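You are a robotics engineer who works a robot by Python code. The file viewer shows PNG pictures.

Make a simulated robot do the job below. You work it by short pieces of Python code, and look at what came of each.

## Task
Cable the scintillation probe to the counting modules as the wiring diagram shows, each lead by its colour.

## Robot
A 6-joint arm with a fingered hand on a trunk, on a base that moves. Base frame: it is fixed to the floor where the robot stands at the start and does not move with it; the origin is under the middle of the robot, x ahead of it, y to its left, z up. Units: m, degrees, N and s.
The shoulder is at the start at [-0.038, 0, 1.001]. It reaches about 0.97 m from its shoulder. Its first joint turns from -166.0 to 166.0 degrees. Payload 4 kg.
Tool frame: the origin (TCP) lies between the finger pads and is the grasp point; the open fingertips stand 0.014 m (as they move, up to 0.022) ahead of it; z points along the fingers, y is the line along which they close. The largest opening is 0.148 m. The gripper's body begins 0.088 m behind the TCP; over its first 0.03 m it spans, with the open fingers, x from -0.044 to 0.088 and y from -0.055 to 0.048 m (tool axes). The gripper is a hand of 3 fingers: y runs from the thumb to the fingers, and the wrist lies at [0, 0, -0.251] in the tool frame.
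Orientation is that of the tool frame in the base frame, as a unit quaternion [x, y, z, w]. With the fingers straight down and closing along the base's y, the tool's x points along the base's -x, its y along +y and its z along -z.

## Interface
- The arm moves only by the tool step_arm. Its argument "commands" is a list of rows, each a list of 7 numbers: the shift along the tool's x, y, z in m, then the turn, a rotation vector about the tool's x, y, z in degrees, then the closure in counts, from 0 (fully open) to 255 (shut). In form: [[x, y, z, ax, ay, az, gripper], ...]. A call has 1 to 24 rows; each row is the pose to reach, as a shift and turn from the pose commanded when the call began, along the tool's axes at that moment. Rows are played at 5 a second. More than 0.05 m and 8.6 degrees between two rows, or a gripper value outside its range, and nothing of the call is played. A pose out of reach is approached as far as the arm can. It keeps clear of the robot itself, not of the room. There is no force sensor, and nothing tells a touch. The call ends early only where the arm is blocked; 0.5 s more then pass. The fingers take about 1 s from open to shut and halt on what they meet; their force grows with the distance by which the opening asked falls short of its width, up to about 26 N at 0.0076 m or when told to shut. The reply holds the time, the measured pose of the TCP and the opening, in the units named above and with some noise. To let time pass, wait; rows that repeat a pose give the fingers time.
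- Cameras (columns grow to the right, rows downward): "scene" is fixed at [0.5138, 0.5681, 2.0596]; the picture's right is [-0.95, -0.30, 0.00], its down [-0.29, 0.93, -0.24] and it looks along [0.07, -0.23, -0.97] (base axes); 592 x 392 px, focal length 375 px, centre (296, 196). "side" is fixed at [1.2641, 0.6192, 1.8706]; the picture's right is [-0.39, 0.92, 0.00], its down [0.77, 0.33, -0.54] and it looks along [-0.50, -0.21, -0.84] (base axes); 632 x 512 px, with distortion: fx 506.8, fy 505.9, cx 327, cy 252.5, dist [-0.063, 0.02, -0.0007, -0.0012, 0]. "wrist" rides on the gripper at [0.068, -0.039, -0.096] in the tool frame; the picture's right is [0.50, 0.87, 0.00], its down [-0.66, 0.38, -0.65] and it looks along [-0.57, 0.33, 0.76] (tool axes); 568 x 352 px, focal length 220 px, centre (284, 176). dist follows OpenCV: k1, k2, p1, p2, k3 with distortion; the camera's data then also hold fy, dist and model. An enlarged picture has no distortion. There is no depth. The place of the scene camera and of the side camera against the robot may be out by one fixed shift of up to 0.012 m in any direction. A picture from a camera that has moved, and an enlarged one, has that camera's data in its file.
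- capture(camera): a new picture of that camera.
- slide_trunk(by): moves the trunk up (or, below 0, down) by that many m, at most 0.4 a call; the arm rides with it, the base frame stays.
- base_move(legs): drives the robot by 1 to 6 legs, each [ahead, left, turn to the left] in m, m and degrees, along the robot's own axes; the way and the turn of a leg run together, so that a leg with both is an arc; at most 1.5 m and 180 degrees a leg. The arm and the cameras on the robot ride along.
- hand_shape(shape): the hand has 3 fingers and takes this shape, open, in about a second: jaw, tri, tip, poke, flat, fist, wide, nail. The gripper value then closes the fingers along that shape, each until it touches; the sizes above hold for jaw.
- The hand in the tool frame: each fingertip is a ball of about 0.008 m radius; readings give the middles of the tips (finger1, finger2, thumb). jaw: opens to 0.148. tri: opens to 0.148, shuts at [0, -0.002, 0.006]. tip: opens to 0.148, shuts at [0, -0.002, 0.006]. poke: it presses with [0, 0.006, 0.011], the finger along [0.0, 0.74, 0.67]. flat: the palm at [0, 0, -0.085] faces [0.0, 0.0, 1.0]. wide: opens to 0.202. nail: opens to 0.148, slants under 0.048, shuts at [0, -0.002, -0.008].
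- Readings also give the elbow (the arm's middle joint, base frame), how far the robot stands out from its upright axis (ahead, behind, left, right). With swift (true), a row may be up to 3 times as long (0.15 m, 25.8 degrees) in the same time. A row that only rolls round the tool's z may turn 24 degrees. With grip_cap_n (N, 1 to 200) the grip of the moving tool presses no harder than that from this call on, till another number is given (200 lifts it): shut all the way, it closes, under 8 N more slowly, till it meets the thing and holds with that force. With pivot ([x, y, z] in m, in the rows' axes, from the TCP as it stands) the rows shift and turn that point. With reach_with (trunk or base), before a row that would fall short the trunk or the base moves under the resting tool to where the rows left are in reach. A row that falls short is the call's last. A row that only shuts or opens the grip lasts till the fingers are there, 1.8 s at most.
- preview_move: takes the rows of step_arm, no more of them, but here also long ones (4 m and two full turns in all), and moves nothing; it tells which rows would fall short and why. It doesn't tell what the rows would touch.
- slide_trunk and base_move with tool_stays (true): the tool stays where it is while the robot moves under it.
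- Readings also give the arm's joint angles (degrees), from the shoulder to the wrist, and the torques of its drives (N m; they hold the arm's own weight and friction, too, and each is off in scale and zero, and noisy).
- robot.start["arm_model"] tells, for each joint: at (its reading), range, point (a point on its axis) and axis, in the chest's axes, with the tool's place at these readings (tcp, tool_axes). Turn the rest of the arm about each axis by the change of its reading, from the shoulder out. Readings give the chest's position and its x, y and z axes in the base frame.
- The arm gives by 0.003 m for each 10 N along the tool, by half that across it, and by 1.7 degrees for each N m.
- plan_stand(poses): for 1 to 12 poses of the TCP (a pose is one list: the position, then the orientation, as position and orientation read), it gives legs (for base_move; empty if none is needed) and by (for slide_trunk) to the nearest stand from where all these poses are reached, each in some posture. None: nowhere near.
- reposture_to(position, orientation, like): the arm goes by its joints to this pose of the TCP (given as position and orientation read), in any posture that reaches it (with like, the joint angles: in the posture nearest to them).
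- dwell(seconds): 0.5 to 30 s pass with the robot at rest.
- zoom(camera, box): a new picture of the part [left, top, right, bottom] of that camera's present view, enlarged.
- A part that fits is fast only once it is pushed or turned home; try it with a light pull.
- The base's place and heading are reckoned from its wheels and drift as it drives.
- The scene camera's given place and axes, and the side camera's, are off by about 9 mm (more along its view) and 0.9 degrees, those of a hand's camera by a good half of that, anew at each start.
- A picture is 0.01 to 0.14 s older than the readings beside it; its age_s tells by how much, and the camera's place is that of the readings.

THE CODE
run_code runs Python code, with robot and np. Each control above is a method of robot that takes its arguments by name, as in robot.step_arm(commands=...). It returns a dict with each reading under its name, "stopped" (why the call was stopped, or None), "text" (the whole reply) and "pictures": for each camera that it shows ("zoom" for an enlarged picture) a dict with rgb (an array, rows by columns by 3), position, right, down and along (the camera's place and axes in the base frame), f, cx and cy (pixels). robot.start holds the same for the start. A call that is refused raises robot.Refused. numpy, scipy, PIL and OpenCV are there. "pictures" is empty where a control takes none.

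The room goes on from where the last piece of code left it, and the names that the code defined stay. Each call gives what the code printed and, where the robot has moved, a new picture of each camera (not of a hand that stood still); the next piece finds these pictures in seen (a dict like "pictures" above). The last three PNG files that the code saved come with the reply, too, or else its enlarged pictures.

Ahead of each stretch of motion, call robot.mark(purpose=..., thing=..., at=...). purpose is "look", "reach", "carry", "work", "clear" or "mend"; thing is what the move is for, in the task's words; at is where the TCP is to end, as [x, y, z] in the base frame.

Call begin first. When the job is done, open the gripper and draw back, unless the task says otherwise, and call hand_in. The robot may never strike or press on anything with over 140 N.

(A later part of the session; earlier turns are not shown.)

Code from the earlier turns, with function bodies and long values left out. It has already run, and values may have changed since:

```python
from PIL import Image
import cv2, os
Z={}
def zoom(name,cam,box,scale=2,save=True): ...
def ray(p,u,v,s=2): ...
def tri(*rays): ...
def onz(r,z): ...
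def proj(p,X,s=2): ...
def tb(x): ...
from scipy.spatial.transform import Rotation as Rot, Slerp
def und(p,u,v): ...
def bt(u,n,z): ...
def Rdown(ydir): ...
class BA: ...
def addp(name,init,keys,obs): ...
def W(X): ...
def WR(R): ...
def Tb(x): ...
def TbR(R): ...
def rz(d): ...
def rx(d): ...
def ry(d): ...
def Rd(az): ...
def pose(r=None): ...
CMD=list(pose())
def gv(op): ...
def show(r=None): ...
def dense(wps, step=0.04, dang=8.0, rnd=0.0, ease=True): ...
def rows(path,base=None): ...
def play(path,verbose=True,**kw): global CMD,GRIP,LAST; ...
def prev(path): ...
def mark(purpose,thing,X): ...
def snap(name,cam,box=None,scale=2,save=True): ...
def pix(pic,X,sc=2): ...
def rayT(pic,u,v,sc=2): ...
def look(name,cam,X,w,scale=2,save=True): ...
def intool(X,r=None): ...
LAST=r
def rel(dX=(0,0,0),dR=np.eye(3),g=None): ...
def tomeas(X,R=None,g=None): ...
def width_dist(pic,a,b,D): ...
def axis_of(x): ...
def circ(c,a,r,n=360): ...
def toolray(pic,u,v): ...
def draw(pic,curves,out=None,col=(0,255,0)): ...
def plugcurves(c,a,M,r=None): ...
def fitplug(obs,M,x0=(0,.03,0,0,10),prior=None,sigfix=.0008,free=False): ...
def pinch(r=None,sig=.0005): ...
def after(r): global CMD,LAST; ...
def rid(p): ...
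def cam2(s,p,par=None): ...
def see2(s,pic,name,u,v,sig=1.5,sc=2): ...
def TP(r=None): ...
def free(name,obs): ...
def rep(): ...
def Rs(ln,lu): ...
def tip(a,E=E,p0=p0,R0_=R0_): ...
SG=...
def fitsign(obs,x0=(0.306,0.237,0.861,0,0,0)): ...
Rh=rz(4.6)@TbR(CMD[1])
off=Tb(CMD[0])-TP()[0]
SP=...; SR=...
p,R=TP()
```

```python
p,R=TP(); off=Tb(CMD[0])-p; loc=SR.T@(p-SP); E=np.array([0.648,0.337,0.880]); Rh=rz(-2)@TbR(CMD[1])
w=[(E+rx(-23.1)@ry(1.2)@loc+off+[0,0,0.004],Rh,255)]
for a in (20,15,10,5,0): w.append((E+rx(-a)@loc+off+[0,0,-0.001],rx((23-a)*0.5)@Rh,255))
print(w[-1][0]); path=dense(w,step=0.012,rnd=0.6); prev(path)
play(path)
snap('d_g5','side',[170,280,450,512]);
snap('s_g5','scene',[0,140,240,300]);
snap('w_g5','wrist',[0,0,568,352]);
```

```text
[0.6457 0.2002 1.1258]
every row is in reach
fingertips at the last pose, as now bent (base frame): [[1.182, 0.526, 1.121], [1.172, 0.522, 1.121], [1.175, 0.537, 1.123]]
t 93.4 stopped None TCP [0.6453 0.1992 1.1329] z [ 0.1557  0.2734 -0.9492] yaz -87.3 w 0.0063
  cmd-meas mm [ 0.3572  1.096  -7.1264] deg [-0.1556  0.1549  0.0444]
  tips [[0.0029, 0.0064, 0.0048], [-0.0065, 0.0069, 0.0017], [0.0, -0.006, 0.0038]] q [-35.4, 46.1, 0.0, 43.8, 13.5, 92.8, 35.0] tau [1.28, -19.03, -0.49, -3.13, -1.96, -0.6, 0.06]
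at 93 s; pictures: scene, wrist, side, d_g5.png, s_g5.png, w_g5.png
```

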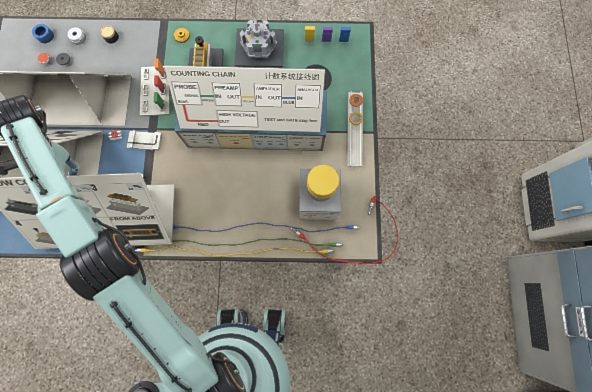

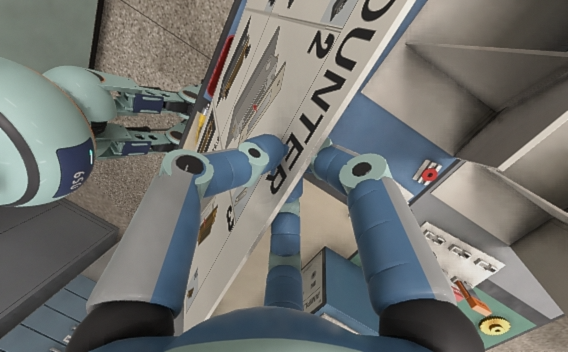

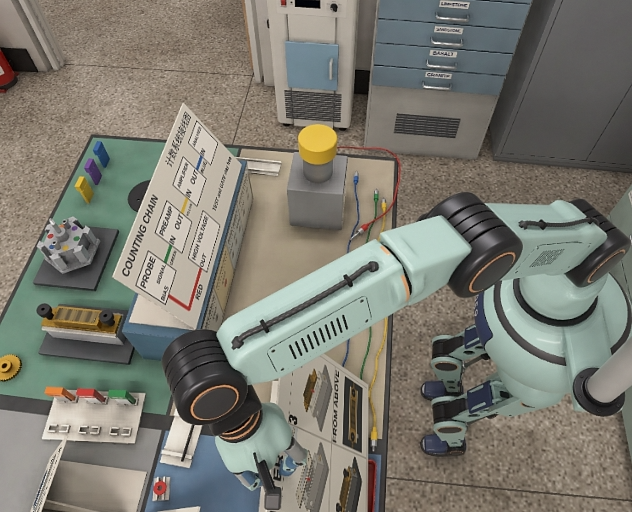

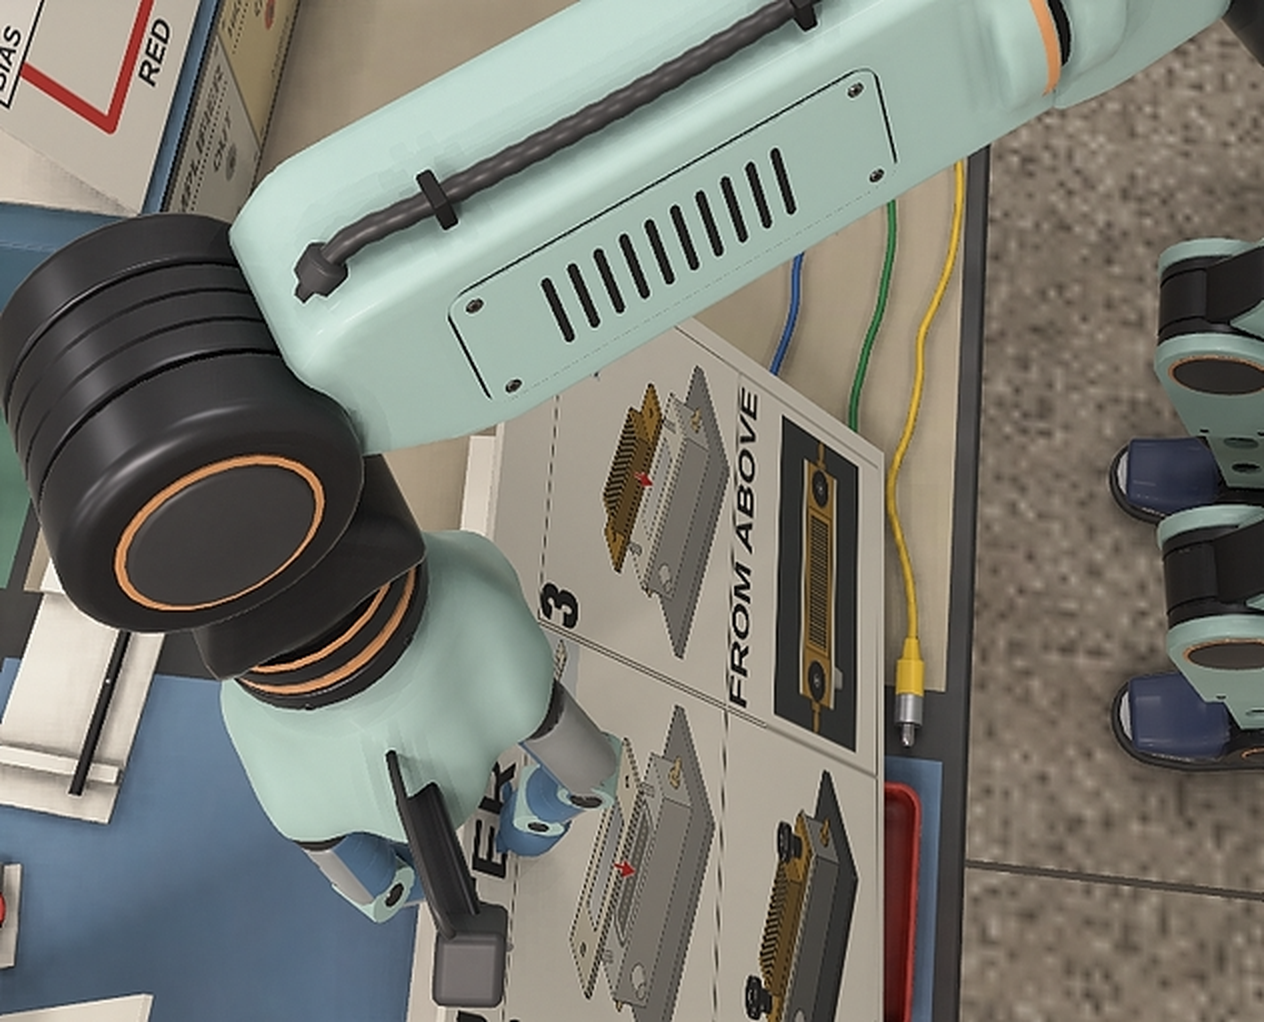

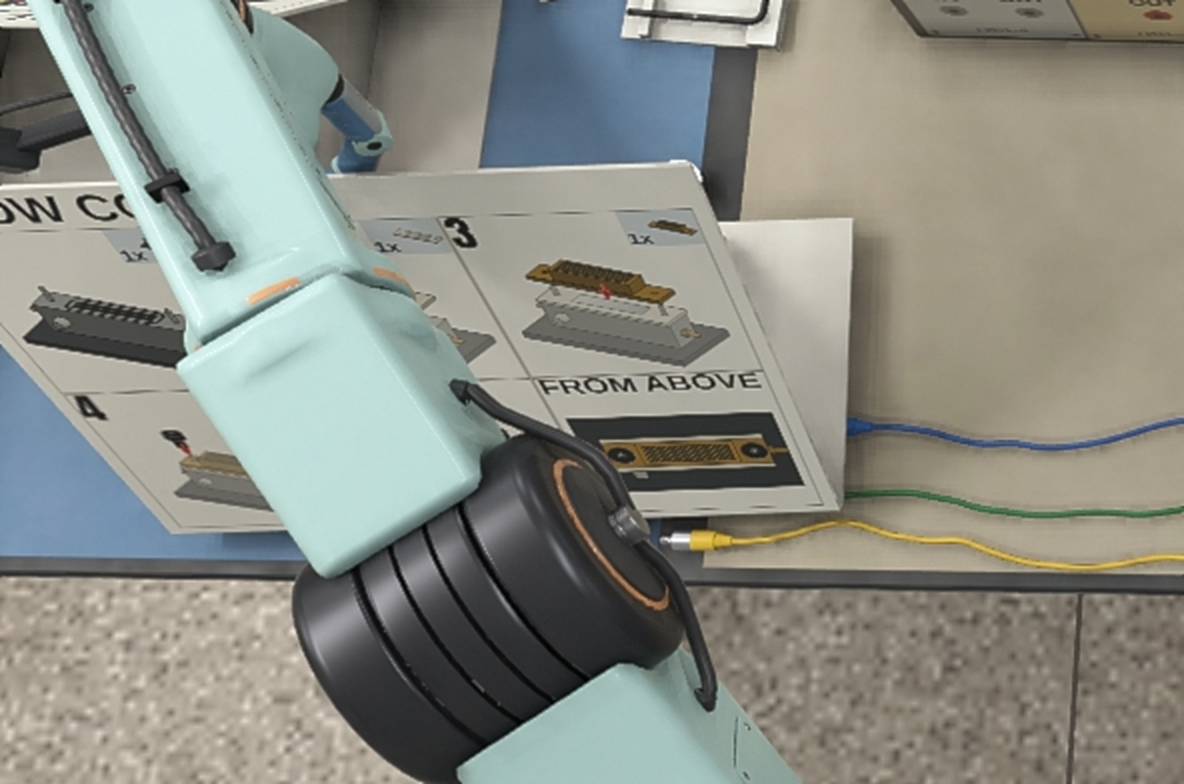

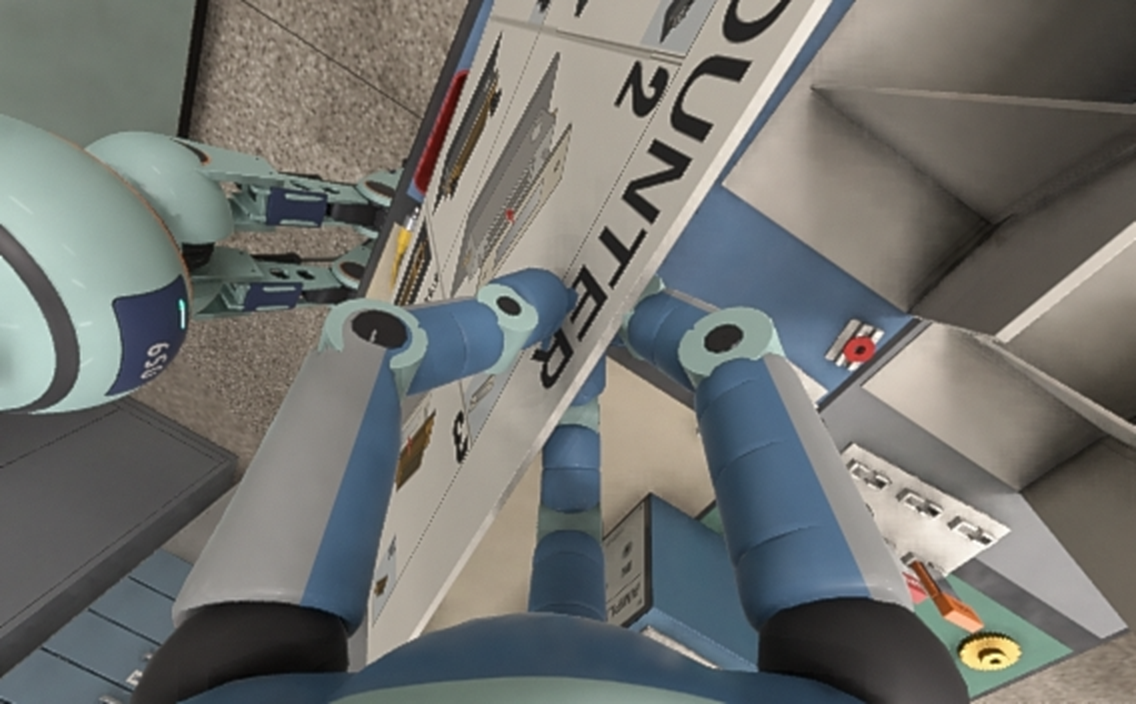

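```python
SP,SR=fitsign([('s_g5','tn',686,161),('s_g5','bn',841,510),('s_g5','fn',853,218),('s_g5','bf',176,533),('d_g5','bn',882,452),('d_g5','fn',470,435)],(0.65,0.33,0.88,0,0,0))
mark('clear','FLOW COUNTER sign',[0.63,0.19,1.2])
play([rel((0,0,0.003),g=gv(0.008)),rel((0,0,0.005),g=gv(0.025)),rel((0,-0.002,0.010),g=gv(0.045)),rel((0,-0.008,0.025),g=gv(0.05)),rel((-0.004,-0.012,0.05),rx(-4),g=gv(0.05)),rel((-0.015,-0.008,0.07),rx(-8),g=gv(0.05))])
snap('s_g6','scene',[0,140,240,300]);
snap('d_g6','side',[170,280,450,512]);
look('s_B','scene',[0.04,0.29,0.87],80);
```

```text
sign [0.6379 0.3381 0.8872 0.3311 0.2648 3.5354] res mm [ 0.2 -0.1 -0.3 -1.4 -0.4 -0.1  0.2  0.3  0.1  0.5  1.1 -0.5]
tf [0.8569 0.2014 1.1483]
tn [0.4397 0.1756 1.1503]
bf [0.8465 0.351  0.8892]
bn [0.4293 0.3252 0.8911]
ff [0.8582 0.1614 0.8871]
fn [0.441  0.1356 0.889 ]
g1 [0.5238 0.1507 0.8887]
g2 [0.7741 0.1662 0.8875]
t 95.1 stopped None TCP [0.6296 0.1897 1.1965] z [ 0.1509  0.1362 -0.9791] yaz -87.6 w 0.0494
  cmd-meas mm [ 1.0722  2.56   -0.7264] deg [-0.0393 -0.1456  0.2067]
  tips [[0.0291, 0.0163, 0.0059], [-0.0281, 0.0163, 0.0061], [-0.0003, -0.0331, 0.0055]] q [-36.2, 39.4, 0.0, 44.7, 8.5, 92.3, 35.6] tau [-1.67, -25.93, -0.14, -5.79, 0.48, -0.03, 0.02]
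at 95 s; pictures: scene, wrist, side, s_g6.png, d_g6.png, s_B.png
```

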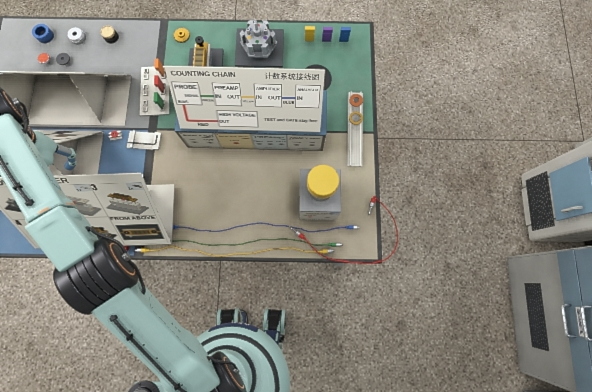

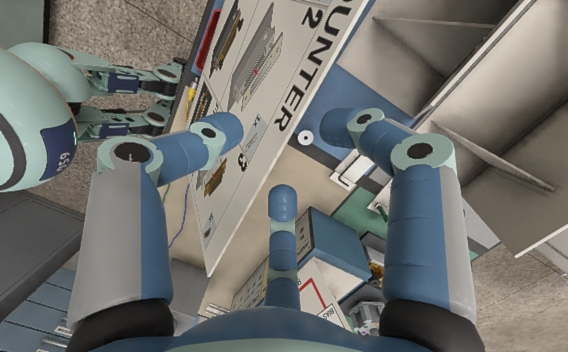

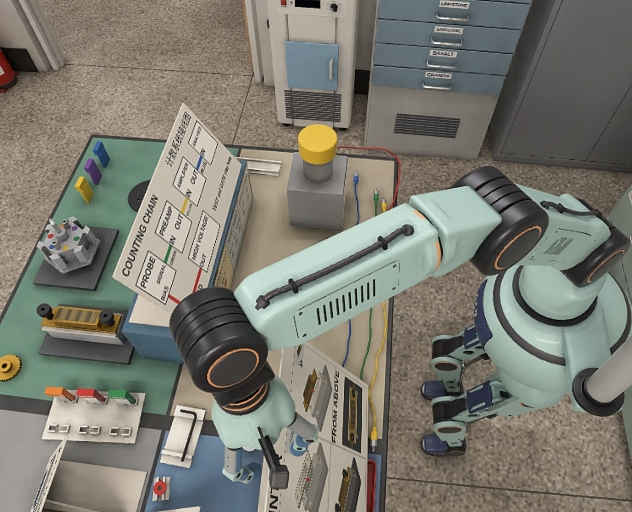

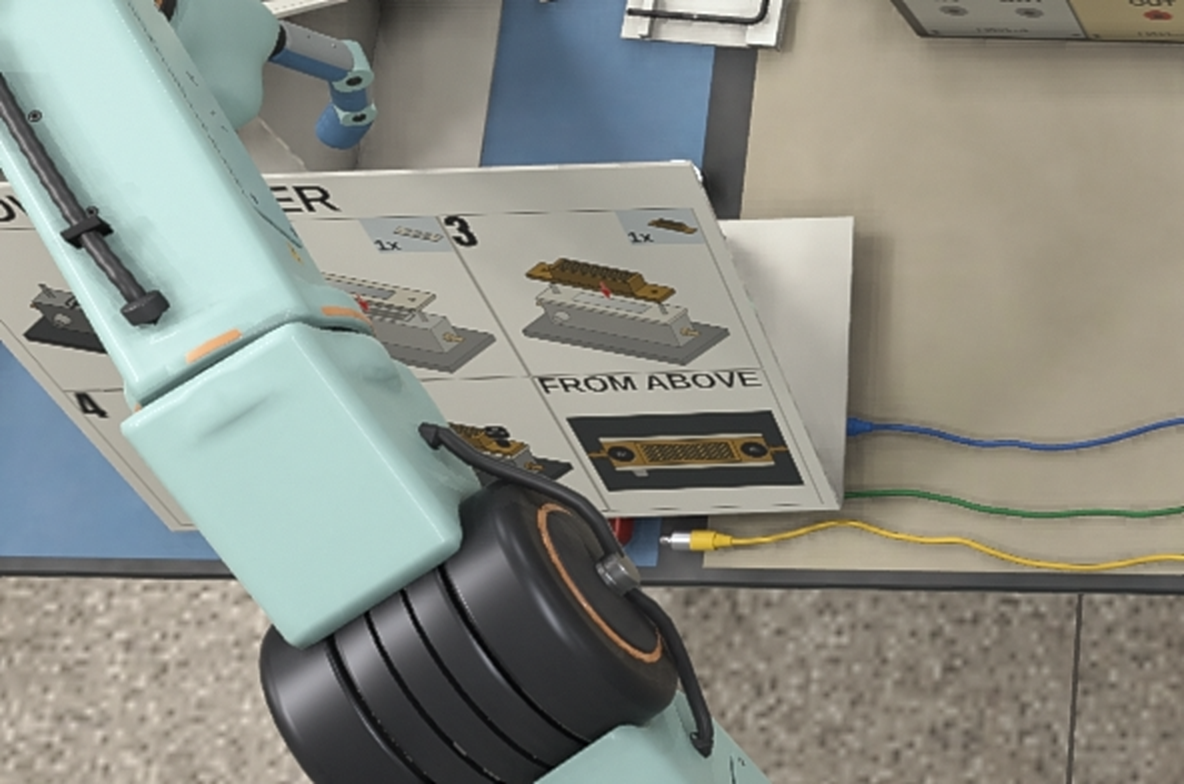

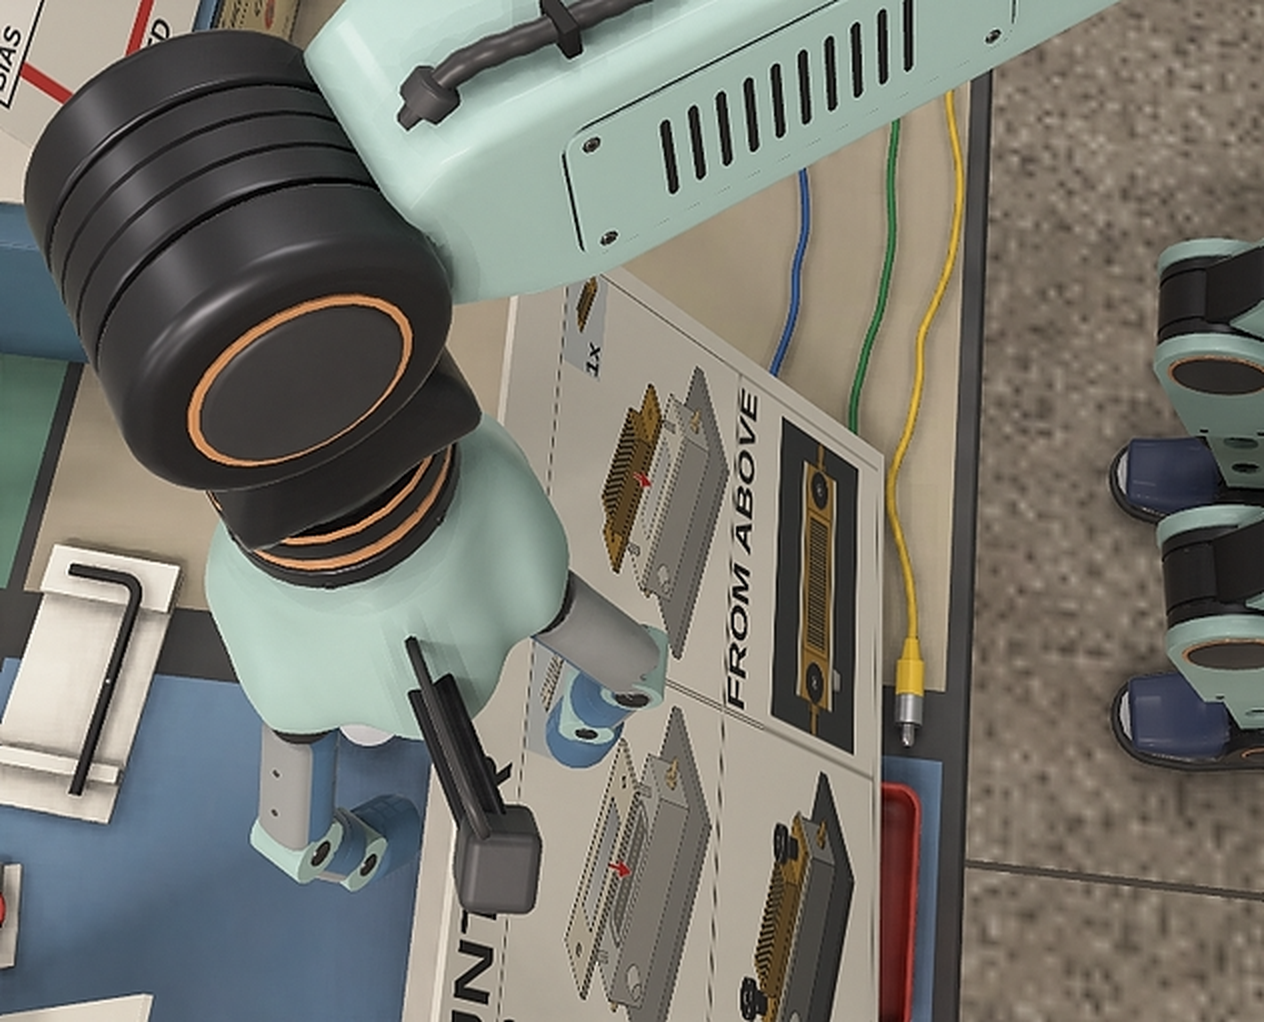

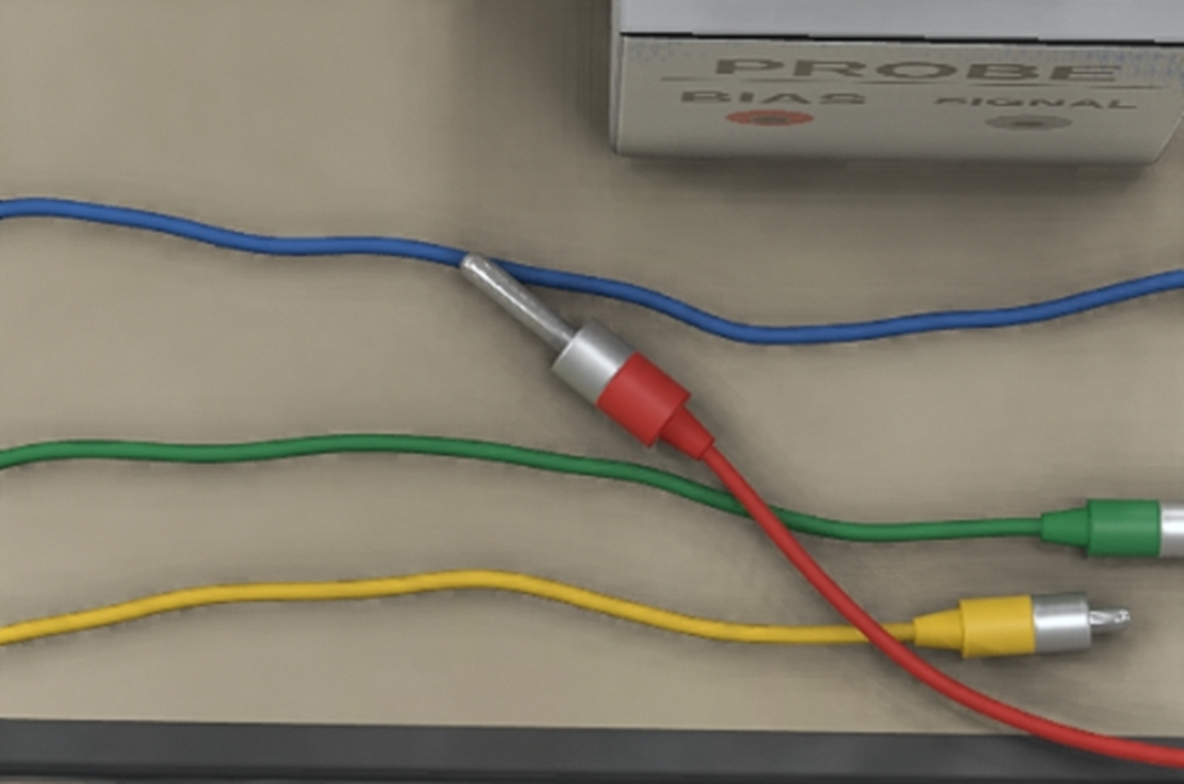

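```python
AM=robot.start['arm_model']; JI=[0,1,3,4,5,6]
Q0=np.array(AM['at'])[JI]; JP=np.array(AM['point'])[JI]; JA=np.array(AM['axis'])[JI]; JA/=np.linalg.norm(JA,axis=1)[:,None]; JR=np.array(AM['range'])[JI]
TA=Rot.from_matrix(np.array(AM['tool_axes']).T).as_matrix()
def chest(r=None):
    r=r or LAST; return Tb(r['chest position']),TbR(Rot.from_matrix(np.array(r['chest axes']).T).as_matrix())
def fk(q,ch=None):
    t,R=ch or chest(); t=t.copy(); pts=[];ax=[]
    for i in range(6):
        pts.append(R@JP[i]+t);ax.append(R@JA[i]); Ri=cv2.Rodrigues(JA[i]*np.radians(q[i]-Q0[i]))[0]
        t=t+R@(JP[i]-Ri@JP[i]); R=R@Ri
    return R@np.array(AM['tcp'])+t,R@TA,np.array(pts),np.array(ax)
def ik(p,R,q,ch=None):
    q=np.array(q,float); ch=ch or chest()
    for it in range(60):
        P_,R_,pts,ax=fk(q,ch); e=np.r_[p-P_,0.3*cv2.Rodrigues(R@R_.T)[0].ravel()]
        if np.linalg.norm(e)<2e-5: break
        J=np.vstack([np.cross(ax,P_-pts).T,0.3*ax.T]); dq=np.degrees(J.T@np.linalg.solve(J@J.T+1e-6*np.eye(6),e)); q+=dq*min(1,15/np.abs(dq).max())
    return q,np.linalg.norm(e)
def qnow(): return np.array(LAST['joint angles'])[JI]
print(fk(qnow())[0],TP()[0],fk(qnow())[2])
def pen(az,phi,roll=0):
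    # plug points along azimuth az; wrist leans back by phi; thumb on top; roll about the plug's axis
    return rz(az+90)@ry(roll)@rx(-phi)@Rd(90)
print(pen(-90,55))
def handpts(r=0.016):
    S=[]
    for a,th_ in((30,0),(150,0),(270,1)):
        d=np.array([np.cos(np.radians(a)),np.sin(np.radians(a)),0]); z=np.array([0,0,1.])
        ch=[d*r+z*.006,d*(r+.0165-.003*th_)+z*(-.0107-.004*th_),d*(.0455+.55*(r-.015)+.007*th_)+z*(-.04-.005*th_),d*.036+z*-.088]
        S.append((ch[0],.008,'tip'))
        for k in range(3):
            for t in np.linspace(0,1,5)[1:]: S.append((ch[k]+(ch[k+1]-ch[k])*t,.0095 if k==0 else .011,'f%d'%a))
    for a in range(0,360,30):
        for zz,rr in((-.102,.033),(-.12,.033),(-.136,.024)): S.append((np.array([rr*np.cos(np.radians(a)),rr*np.sin(np.radians(a)),zz]),.016,'palm'))
    S+=[(np.array([0,0,z]),rr,'wrist') for z,rr in((-.15,.035),(-.17,.036),(-.19,.04),(-.21,.04),(-.251,.058))]
    S+=[(np.array([.074,-.043,-.105]),.02,'cam'),(np.array([.055,-.032,-.112]),.012,'cam')]
    return np.array([s[0] for s in S]),np.array([s[1] for s in S]),[s[2] for s in S]
def boxd(X,c,h,R=np.eye(3)):
    d=np.abs((X-c)@R)-h; return np.linalg.norm(np.maximum(d,0),axis=1)+np.minimum(d.max(1),0)
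def lohi(X,lo,hi): lo=np.array(lo);hi=np.array(hi); return boxd(X,(lo+hi)/2,(hi-lo)/2)
def cyl(X,c,r,z0,z1):
    d=np.stack([np.linalg.norm(X[:,:2]-c,axis=1)-r,np.abs(X[:,2]-(z0+z1)/2)-(z1-z0)/2],1); return np.linalg.norm(np.maximum(d,0),axis=1)+np.minimum(d.max(1),0)
PROBE=np.zeros(3)
def obst(X):
    Xp=X-PROBE; Xs=(X-SP)@SR
    return {'table':lohi(X,[-.222,-.52,.82],[1.14,.376,.861]),'bin':lohi(X,[-.039,-.147,.8],[.417,0,.9995]),
     'diag':boxd(X,np.array([.189,-.058,1.088]),np.array([.21,.003,.104]),rx(28.5)),
     'probe':np.minimum(lohi(Xp,[-.083,.107,.8],[.035,.2355,.998]),np.minimum(cyl(Xp,[-.024,.171],.031,.99,1.07),cyl(Xp,[-.024,.171],.039,1.06,1.105))),
     'sign':np.minimum(boxd(Xs,np.array([0,-.074,.132]),np.array([.209,.003,.152]),rx(29.6)),np.minimum(lohi(Xs,[-.209,-.19,0],[.209,0,.003]),lohi(Xs,[-.127,-.18,0],[.127,-.12,.2])))}
def clear(p,R,q=None,r=0.016,ch=None):
    H_,Rr,Nm=handpts(r); X=p+H_@R.T
    if q is not None:
        pts=fk(q,ch)[2]; t=np.linspace(.15,1,8)[:,None]
        X=np.vstack([X,pts[4]+(pts[2]-pts[4])*t]); Rr=np.r_[Rr,np.full(8,.058)]; Nm=Nm+['fore']*8
    out={}
    for k,d in obst(X).items():
        d=d-Rr; i=d.argmin(); out[k]=(round(d[i]*1000),Nm[i])
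    return out
def check(path,every=1,q=None,ch=None,quiet=False):
    q=qnow() if q is None else q; worst={}; mx=0;qs=[]
    for i,(p,R,g) in enumerate(path):
        q2,e=ik(p,R,q,ch); dq=np.abs(q2-q).max(); mx=max(mx,dq); q=q2; qs.append(q)
        c=clear(p,R,q,max(.013,.008+.074*(1-g/255)),ch)
        for k,v in c.items():
            if k not in worst or v[0]<worst[k][0]: worst[k]=v+(i,)
        bad=e>1e-3 or (q<JR[:,0]+2).any() or (q>JR[:,1]-2).any() or dq>22
        if not quiet and (bad or i%every==0 or i==len(path)-1): print(i,p.round(3),q.round(0),'dq %.0f'%dq,'BAD' if bad else '')
    print('rows',len(path),'max dq %.0f'%mx,worst); return q
BT=onz(rayT('s_B',465,257),.8686); BR=onz(rayT('s_B',668,420),.8686); print(BT,BR,np.degrees(np.arctan2(*(BT-BR)[[1,0]])))
def allsol(p,R,ch=None):
    out=[]
    for s5,s6 in((0,60),(0,-40),(90,50),(-90,50),(90,-50),(-90,-50)):
        q,e=ik(p,R,[qnow()[0]*0,15,90,s5,s6,0],ch); q[[0,3,5]]=(q[[0,3,5]]+180)%360-180
        if e<1e-3 and not any(np.abs(q-o).max()<2 for o in out): out.append(q)
    return [o.round(0) for o in out]
for nm,p,R in [('B',[.04,.29,.875],pen(-43,52)),('bias',[.003,.26,.918],pen(-90,60)),('hv',[.244,.03,.918],pen(-90,60)),('Gn',[-.08,.31,.875],pen(180,52)),('Yf',[.33,.33,.875],pen(0,52)),('ampin',[.379,.02,.918],pen(-90,60,-20)),('pre',[.1,.02,.918],pen(-90,60,20))]:
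    s=allsol(np.array(p),R); print(nm,s,clear(np.array(p),R,s[0]))
```

```text
[0.6299 0.1901 1.1958] [0.6296 0.1897 1.1965] [[0.2228 0.6859 0.9863]
 [0.2232 0.6693 1.153 ]
 [0.3856 0.4317 1.3954]
 [0.45   0.3428 1.4359]
 [0.5917 0.1554 1.4411]
 [0.6023 0.1651 1.3727]]
[[-1.      0.      0.    ]
 [ 0.      0.5736 -0.8192]
 [-0.     -0.8192 -0.5736]]
[0.0667 0.2598 0.8686] [0.0223 0.294  0.8686] -37.58336815320773
B [array([ 53.,  47., 120.,  75.,  58.,  11.]), array([  53.,   47.,  120., -105.,  -58., -169.])] {'table': (-5, 'f30'), 'bin': (255, 'cam'), 'diag': (263, 'cam'), 'probe': (19, 'cam'), 'sign': (372, 'f150')}
bias [array([ 49.,  41., 141., 133.,  67.,  -2.]), array([ 49.,  41., 141., -47., -67., 178.])] {'table': (38, 'f30'), 'bin': (239, 'tip'), 'diag': (254, 'f270'), 'probe': (3, 'tip'), 'sign': (376, 'f150')}
hv [array([  -2.,   43.,  118., -177.,   47.,   -1.]), array([ -2.,  43., 118.,   3., -47., 179.])] {'table': (38, 'f30'), 'bin': (9, 'tip'), 'diag': (38, 'f270'), 'probe': (116, 'cam'), 'sign': (133, 'wrist')}
Gn [array([  17.,   43.,  126., -102.,   49.,   -6.]), array([ 17.,  43., 126.,  78., -49., 174.])] {'table': (-5, 'f30'), 'bin': (253, 'wrist'), 'diag': (259, 'wrist'), 'probe': (24, 'f150'), 'sign': (262, 'wrist')}
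Yf [array([ 16.,  43., 130.,  75.,  54.,   1.]), array([  16.,   43.,  130., -105.,  -54., -179.])] {'table': (-5, 'f30'), 'bin': (236, 'cam'), 'diag': (243, 'cam'), 'probe': (81, 'wrist'), 'sign': (77, 'tip')}
ampin [array([ -13.,   46.,  113., -175.,   46.,   20.]), array([ -13.,   46.,  113.,    5.,  -46., -160.])] {'table': (29, 'f30'), 'bin': (-1, 'tip'), 'diag': (30, 'f270'), 'probe': (224, 'cam'), 'sign': (41, 'wrist')}
pre [array([  11.,   45.,  114., -180.,   47.,  -22.]), array([ 11.,  45., 114.,   0., -47., 158.])] {'table': (29, 'f150'), 'bin': (-1, 'tip'), 'diag': (30, 'f270'), 'probe': (23, 'cam'), 'sign': (230, 'fore')}
at 95 s; pictures: none, as the robot has not moved
```

```python
def pen(az,phi,roll=0,top='f1'):
    return rz(az+90)@ry(roll)@rx(-phi)@Rd(90)@(rz(-120) if top=='f1' else np.eye(3))
def neg(p,R):
    s=[o for o in allsol(np.array(p),R) if o[4]<0]; return s[0] if s else None
for nm,p,R in [('B',[.035,.285,.878],pen(-38,52)),('bias',[.003,.26,.918],pen(-90,60)),('bias pre',[.003,.31,.918],pen(-90,60)),('sig',[-.05,.28,.918],pen(-90,60)),('hv',[.244,.03,.918],pen(-90,60)),('Gn',[-.08,.31,.878],pen(180,52)),('Yn',[-.05,.34,.878],pen(180,52)),('Bn',[-.135,.31,.878],pen(180,52)),('Yf',[.33,.33,.878],pen(0,52)),('ampin',[.379,.022,.918],pen(-90,60,-25)),('pre',[.1,.022,.918],pen(-90,60,10))]:
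    q=neg(p,R); print(nm,q,clear(np.array(p),R,q))
for top in ['f1','th']:
  for phi in (45,50,55,60,65):
    best=max(((min(v[0] for k,v in clear(np.array([0,n,.914])+ry(ro)@np.array([0,0,.004]),pen(-90,phi,ro,top)).items() if k!='bin'),ro) for ro in range(0,125,5) for n in [.032]))
    print(top,phi,best,clear(np.array([0,.032,.914])+ry(best[1])@np.array([0,0,.004]),pen(-90,phi,best[1],top)))
```

```text
B [  53.   48.  116. -111.  -60.   74.] {'table': (-2, 'f150'), 'bin': (265, 'f150'), 'diag': (286, 'f30'), 'probe': (29, 'f150'), 'sign': (376, 'f30')}
bias [ 49.  41. 141. -47. -67.  58.] {'table': (38, 'f150'), 'bin': (239, 'tip'), 'diag': (252, 'f30'), 'probe': (3, 'tip'), 'sign': (340, 'cam')}
bias pre [ 56.  42. 146. -53. -71.  53.] {'table': (38, 'f150'), 'bin': (289, 'tip'), 'diag': (301, 'f30'), 'probe': (53, 'tip'), 'sign': (349, 'cam')}
sig [ 57.  42. 136. -57. -65.  62.] {'table': (38, 'f150'), 'bin': (259, 'tip'), 'diag': (273, 'f30'), 'probe': (23, 'tip'), 'sign': (395, 'cam')}
hv [ -2.  43. 118.   3. -47.  59.] {'table': (38, 'f150'), 'bin': (9, 'tip'), 'diag': (39, 'f30'), 'probe': (156, 'wrist'), 'sign': (133, 'wrist')}
Gn [ 17.  43. 126.  78. -49.  54.] {'table': (-2, 'f150'), 'bin': (216, 'cam'), 'diag': (222, 'cam'), 'probe': (-20, 'cam'), 'sign': (262, 'wrist')}
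Yn [ 14.  42. 133.  77. -51.  61.] {'table': (-2, 'f150'), 'bin': (246, 'cam'), 'diag': (252, 'cam'), 'probe': (10, 'cam'), 'sign': (238, 'wrist')}
Bn [ 25.  44. 123.  72. -47.  51.] {'table': (-2, 'f150'), 'bin': (219, 'cam'), 'diag': (229, 'cam'), 'probe': (-20, 'cam'), 'sign': (317, 'wrist')}
Yf [  16.   42.  131. -105.  -54.   62.] {'table': (-2, 'f150'), 'bin': (274, 'wrist'), 'diag': (280, 'wrist'), 'probe': (82, 'wrist'), 'sign': (76, 'f30')}
ampin [-12.  46. 114.   0. -48.  87.] {'table': (27, 'f150'), 'bin': (1, 'tip'), 'diag': (36, 'f30'), 'probe': (235, 'wrist'), 'sign': (51, 'wrist')}
pre [ 14.  45. 114. -10. -45.  53.] {'table': (36, 'f270'), 'bin': (1, 'tip'), 'diag': (33, 'f30'), 'probe': (25, 'palm'), 'sign': (252, 'fore')}
f1 45 (-6, 70) {'table': (0, 'cam'), 'bin': (7, 'f30'), 'diag': (59, 'f30'), 'probe': (-6, 'f150'), 'sign': (211, 'wrist')}
f1 50 (-12, 75) {'table': (-12, 'cam'), 'bin': (8, 'f30'), 'diag': (67, 'f30'), 'probe': (-9, 'palm'), 'sign': (220, 'wrist')}
f1 55 (-18, 75) {'table': (-13, 'cam'), 'bin': (9, 'f30'), 'diag': (68, 'f30'), 'probe': (-18, 'palm'), 'sign': (235, 'wrist')}
f1 60 (-25, 80) {'table': (-24, 'cam'), 'bin': (11, 'tip'), 'diag': (69, 'f150'), 'probe': (-25, 'palm'), 'sign': (249, 'wrist')}
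f1 65 (-34, 100) {'table': (-27, 'cam'), 'bin': (12, 'tip'), 'diag': (67, 'f150'), 'probe': (-34, 'palm'), 'sign': (266, 'wrist')}
th 45 (-1, 85) {'table': (4, 'f150'), 'bin': (8, 'f270'), 'diag': (62, 'cam'), 'probe': (-1, 'f30'), 'sign': (200, 'wrist')}
th 50 (-7, 90) {'table': (-5, 'wrist'), 'bin': (9, 'tip'), 'diag': (69, 'f30'), 'probe': (-7, 'palm'), 'sign': (213, 'wrist')}
th 55 (-16, 90) {'table': (-5, 'wrist'), 'bin': (10, 'tip'), 'diag': (69, 'f30'), 'probe': (-16, 'palm'), 'sign': (229, 'wrist')}
th 60 (-25, 95) {'table': (-16, 'wrist'), 'bin': (11, 'tip'), 'diag': (68, 'f30'), 'probe': (-25, 'palm'), 'sign': (247, 'wrist')}
th 65 (-34, 100) {'table': (-24, 'wrist'), 'bin': (12, 'tip'), 'diag': (67, 'f30'), 'probe': (-34, 'palm'), 'sign': (266, 'wrist')}
at 95 s; pictures: none, as the robot has not moved
```

```python
p1=dense([([0.5,0.21,1.2],Rs(3,3),gv(.045)),([0.3,0.24,1.17],rx(-8)@Rd(-90),gv(.04))],step=0.045,rnd=1)
q1=check(p1,3)
RB=pen(-37.6,52); X2=np.array([0.07,0.29,0.98]); q2=neg(X2,RB); print(q2)
for t in np.linspace(0,1,11):
    q=q1+(q2-q1)*t; p,R,_,_=fk(q); print(p.round(3),R[:,2].round(2),min(clear(p,R,q,.028).items(),key=lambda kv:kv[1][0]))
```

```text
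0 [0.61  0.195 1.196] [-35.  35.  52.   7.  89.  35.] dq 7 
3 [0.484 0.212 1.197] [-29.  18.  79.   1.  78.  29.] dq 8 
6 [0.36  0.231 1.179] [-18.   4. 101.  -3.  65.  20.] dq 6 
8 [0.3  0.24 1.17] [-11.  -1. 109.  -3.  58.  13.] dq 2 
rows 9 max dq 10 {'table': (291, 'tip', 8), 'bin': (267, 'f150', 4), 'diag': (264, 'f150', 3), 'probe': (252, 'f150', 8), 'sign': (25, 'tip', 0)}
[  51.   30.  124. -114.  -63.   83.]
[0.3  0.24 1.17] [ 0.   -0.14 -0.99] ('sign', (103, 'f30'))
[0.226 0.186 1.15 ] [-0.14 -0.29 -0.95] ('sign', (140, 'cam'))
[0.158 0.145 1.137] [-0.25 -0.41 -0.88] ('probe', (115, 'f150'))
[0.102 0.116 1.125] [-0.3  -0.52 -0.8 ] ('probe', (74, 'f150'))
[0.06  0.098 1.11 ] [-0.29 -0.61 -0.74] ('probe', (45, 'f270'))
[0.032 0.094 1.089] [-0.22 -0.67 -0.71] ('probe', (17, 'f270'))
[0.018 0.104 1.063] [-0.11 -0.7  -0.71] ('probe', (-4, 'palm'))
[0.017 0.129 1.034] [ 0.05 -0.7  -0.71] ('probe', (-27, 'f150'))
[0.027 0.17  1.007] [ 0.23 -0.66 -0.72] ('probe', (-39, 'f150'))
[0.045 0.223 0.988] [ 0.43 -0.58 -0.69] ('probe', (-25, 'f150'))
[0.068 0.287 0.984] [ 0.62 -0.48 -0.62] ('probe', (25, 'f150'))
at 95 s; pictures: none, as the robot has not moved
```

```python
p1=dense([([0.5,0.21,1.2],Rs(3,3),gv(.045)),([0.27,0.24,1.16],rx(-15)@Rd(-110),gv(.036))],step=0.047,rnd=1)
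q1=check(p1,4)
R2=pen(-72,52); X2=np.array([0.18,0.25,1.03]); q2=neg(X2,R2); print(q2)
for t in np.linspace(0,1,9):
    q=q1+(q2-q1)*t; p,R,_,_=fk(q); print(p.round(3),R[:,2].round(2),min(clear(p,R,q,.028).items(),key=lambda kv:kv[1][0]))
```

```text
0 [0.608 0.195 1.197] [-35.  35.  53.   7.  89.  35.] dq 8 
4 [0.426 0.22  1.187] [-24.  10.  92.  -1.  69.  32.] dq 10 
8 [0.27 0.24 1.16] [ -7.  -5. 117.  -4.  48.  30.] dq 3 
rows 9 max dq 11 {'table': (279, 'tip', 8), 'bin': (263, 'f30', 6), 'diag': (263, 'f30', 5), 'probe': (221, 'f150', 8), 'sign': (25, 'tip', 0)}
[ 26.   9. 151. -54. -44.  78.]
[0.27 0.24 1.16] [ 0.   -0.26 -0.97] ('sign', (136, 'f30'))
[0.227 0.217 1.133] [-0.07 -0.36 -0.93] ('sign', (141, 'cam'))
[0.191 0.201 1.111] [-0.12 -0.44 -0.89] ('probe', (128, 'f150'))
[0.163 0.193 1.091] [-0.14 -0.52 -0.84] ('probe', (98, 'f150'))
[0.146 0.192 1.072] [-0.12 -0.59 -0.8 ] ('probe', (81, 'f150'))
[0.14  0.198 1.055] [-0.07 -0.65 -0.76] ('probe', (76, 'f150'))
[0.144 0.21  1.041] [ 0.02 -0.69 -0.72] ('probe', (70, 'f150'))
[0.158 0.228 1.031] [ 0.12 -0.73 -0.67] ('probe', (72, 'f150'))
[0.179 0.25  1.028] [ 0.24 -0.75 -0.61] ('probe', (92, 'f150'))
at 95 s; pictures: none, as the robot has not moved
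```

```python
p1=dense([([0.5,0.205,1.2],Rs(3,3),gv(.045)),([0.28,0.2,1.15],rx(-15)@Rd(-110),gv(.036))],step=0.047,rnd=1)
q1=check(p1,4)
R2=pen(-65,50); X2=np.array([0.18,0.19,1.0]); q2=neg(X2,R2); print(q2)
for t in np.linspace(0,1,9):
    q=q1+(q2-q1)*t; p,R,_,_=fk(q); print(p.round(3),R[:,2].round(2),min(clear(p,R,q,.028).items(),key=lambda kv:kv[1][0]))
def grasp_tcp(P_,R,top='f1',r=0.018):
    d=np.array([.866,.5,0]) if top=='f1' else np.array([0,-1.,0])
    return P_-R@(-d*r/2+[0,0,.006])
aB=(BT-BR)/np.linalg.norm(BT-BR); GB=grasp_tcp(BR+aB*0.009,RB); print(GB)
sv=list(CMD); CMD=[W(X2),WR(R2)]
p2=dense([([0.11,0.27,0.97],pen(-48,51),gv(.03)),(GB+[0,0,0.035],RB,gv(.028))],step=0.035,rnd=1); check(p2,2,q2); CMD=sv
```

```text
0 [0.608 0.194 1.196] [-35.  35.  52.   7.  89.  35.] dq 7 
4 [0.431 0.203 1.184] [-24.  13.  89.  -1.  70.  31.] dq 9 
8 [0.28 0.2  1.15] [ -7.   2. 111.  -4.  47.  31.] dq 3 
rows 9 max dq 10 {'table': (269, 'tip', 8), 'bin': (226, 'tip', 8), 'diag': (226, 'f30', 8), 'probe': (220, 'f150', 8), 'sign': (20, 'tip', 4)}
[ 23.  19. 138. -62. -42.  82.]
[0.28 0.2  1.15] [-0.   -0.26 -0.97] ('sign', (117, 'cam'))
[0.235 0.172 1.125] [-0.08 -0.36 -0.93] ('sign', (112, 'cam'))
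[0.197 0.151 1.103] [-0.13 -0.45 -0.88] ('probe', (129, 'f150'))
[0.17  0.137 1.082] [-0.14 -0.53 -0.84] ('probe', (99, 'f150'))
[0.152 0.132 1.063] [-0.11 -0.6  -0.79] ('probe', (79, 'f150'))
[0.146 0.133 1.043] [-0.04 -0.65 -0.76] ('probe', (70, 'f150'))
[0.15  0.144 1.025] [ 0.06 -0.69 -0.72] ('probe', (66, 'f150'))
[0.164 0.162 1.011] [ 0.19 -0.7  -0.69] ('probe', (64, 'f150'))
[0.184 0.188 1.002] [ 0.33 -0.7  -0.63] ('probe', (77, 'f150'))
[0.0301 0.288  0.8794]
0 [0.169 0.203 0.995] [ 27.  20. 138. -68. -44.  82.] dq 6 
2 [0.125 0.253 0.976] [ 41.  25. 136. -89. -53.  79.] dq 10 
4 [0.071 0.279 0.943] [  50.   35.  126. -105.  -59.   78.] dq 7 
6 [0.03  0.288 0.914] [  54.   42.  117. -114.  -62.   78.] dq 3 
rows 7 max dq 11 {'table': (32, 'f150', 6), 'bin': (173, 'f30', 0), 'diag': (179, 'f30', 0), 'probe': (23, 'f150', 4), 'sign': (215, 'cam', 0)}
at 95 s; pictures: none, as the robot has not moved
```

```python
mark('reach','red lead, fallen plug',GB)
play(dense([([0.41,0.2,1.205],rx(-5)@Rd(-98),gv(.042)),([0.28,0.2,1.15],rx(-15)@Rd(-110),gv(.036))],step=0.047,rnd=1),grip_cap_n=10)
def repost(X,R,q):
    r=robot.reposture_to(position=[float(v) for v in W(X)],orientation=[float(v) for v in Rot.from_matrix(WR(R)).as_quat()],like=[float(v) for v in np.insert(q,2,0)])
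    after(r)
repost(X2,R2,q2)
```

```text
t 97.4 stopped None TCP [0.2819 0.1987 1.152 ] z [-0.0024 -0.2547 -0.967 ] yaz -110.8 w 0.0351
  cmd-meas mm [-1.9144  1.2651 -2.    ] deg [-0.2413 -0.1021  0.1609]
  tips [[0.0217, 0.0129, 0.0069], [-0.0231, 0.0134, 0.0059], [0.0001, -0.0255, 0.0065]] q [-7.4, 1.8, 0.0, 109.9, -3.9, 48.2, 30.6] tau [-1.31, -13.3, -0.37, -5.93, 0.03, -0.11, 0.1]
clock: 100.9
position: [0.7348, 0.3853, 1.001]
orientation: [0.895, -0.14, 0.327, 0.267]
grip_width: 0.0352
shape: jaw
fingertips: [[0.0229, 0.0124, 0.0055], [-0.0231, 0.0134, 0.0059], [0.0001, -0.0255, 0.0065]]
joint angles: [23.5, 18.8, 0.0, 138.2, -62.2, -41.3, 81.9]
joint torques: [-0.59, -14.89, -0.42, -2.99, 0.37, -0.61, 0.14]
elbow: [0.6294, 0.6687, 1.481]
trunk travel left (down, up): [-0.3, 0.017]
robot x, y, heading: [0.6422, 0.841, -71.5]
stands out: [0.496, 0.26, 0.349, 0.26]
chest position: [0.6238, 0.8831, 1.156]
chest axes: [[0.3136, -0.9444, -0.099], [0.949, 0.3151, 0.0], [0.0312, -0.094, 0.9951]]
t 100.9 stopped None TCP [0.1806 0.1911 1.001 ] z [ 0.319  -0.6961 -0.6432] yaz -134.8 w 0.0352
  cmd-meas mm [0. 0. 0.] deg [0. 0. 0.]
  tips [[0.0229, 0.0124, 0.0055], [-0.0231, 0.0134, 0.0059], [0.0001, -0.0255, 0.0065]] q [23.5, 18.8, 0.0, 138.2, -62.2, -41.3, 81.9] tau [-0.59, -14.89, -0.42, -2.99, 0.37, -0.61, 0.14]
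base in bench [0.2274 0.6538 0.    ] -88.75722627821385
at 101 s; pictures: scene, wrist, side
```

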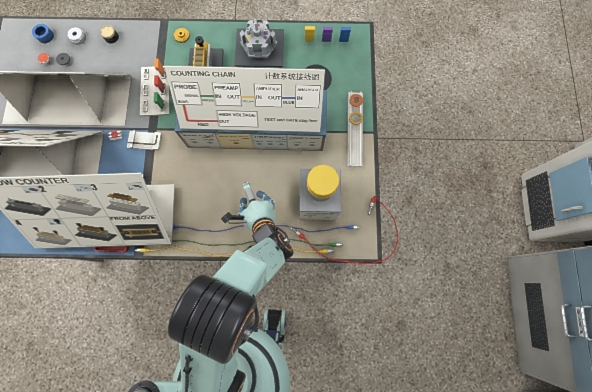

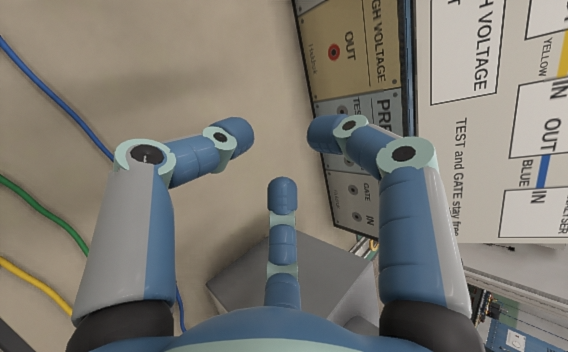

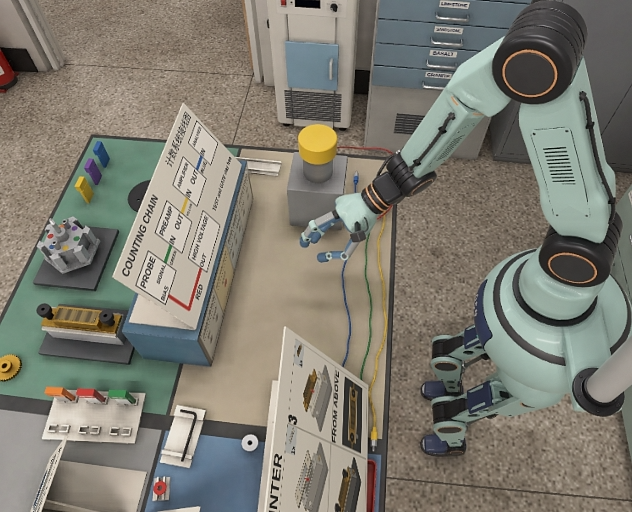

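```python
snap('w_p1','wrist',[260,10,460,134],save=False);snap('w_p1b','wrist',[290,140,450,239],save=False);look('d_p1','side',TP()[0],80,save=False)
def sheet(names,out='sheet',cols=2):
    ims=[Image.fromarray(Z[n]['rgb']) for n in names]; w=max(i.width for i in ims);h=max(i.height for i in ims); S=Image.new('RGB',(w*cols,h*int(np.ceil(len(ims)/cols))))
    for k,i in enumerate(ims): S.paste(i,(w*(k%cols),h*(k//cols)))
    S.save(out+'.png'); print('tile',w,h)
sheet(['w_p1','w_p1b','d_p1'])
play(dense([([0.11,0.27,0.97],pen(-48,51),gv(.03)),(GB+[0,0,0.03],RB,gv(.026))],step=0.035,rnd=1))
snap('w_b1','wrist',[190,70,430,219]);
look('d_b1','side',GB,70);
```

```text
tile 632 511
t 103.0 stopped None TCP [0.0294 0.2869 0.9087] z [ 0.6296 -0.4761 -0.6139] yaz -107.8 w 0.0264
  cmd-meas mm [0.6547 1.0909 0.6859] deg [-0.1262  0.2582 -0.3028]
  tips [[0.0183, 0.0104, 0.0055], [-0.0176, 0.0108, 0.006], [-0.0001, -0.0214, 0.0063]] q [53.5, 43.6, 0.0, 115.8, -113.8, -62.2, 77.7] tau [0.88, -21.71, -0.22, -2.43, 0.53, -0.52, 0.07]
at 103 s; pictures: scene, wrist, side, sheet.png, w_b1.png, d_b1.png
```

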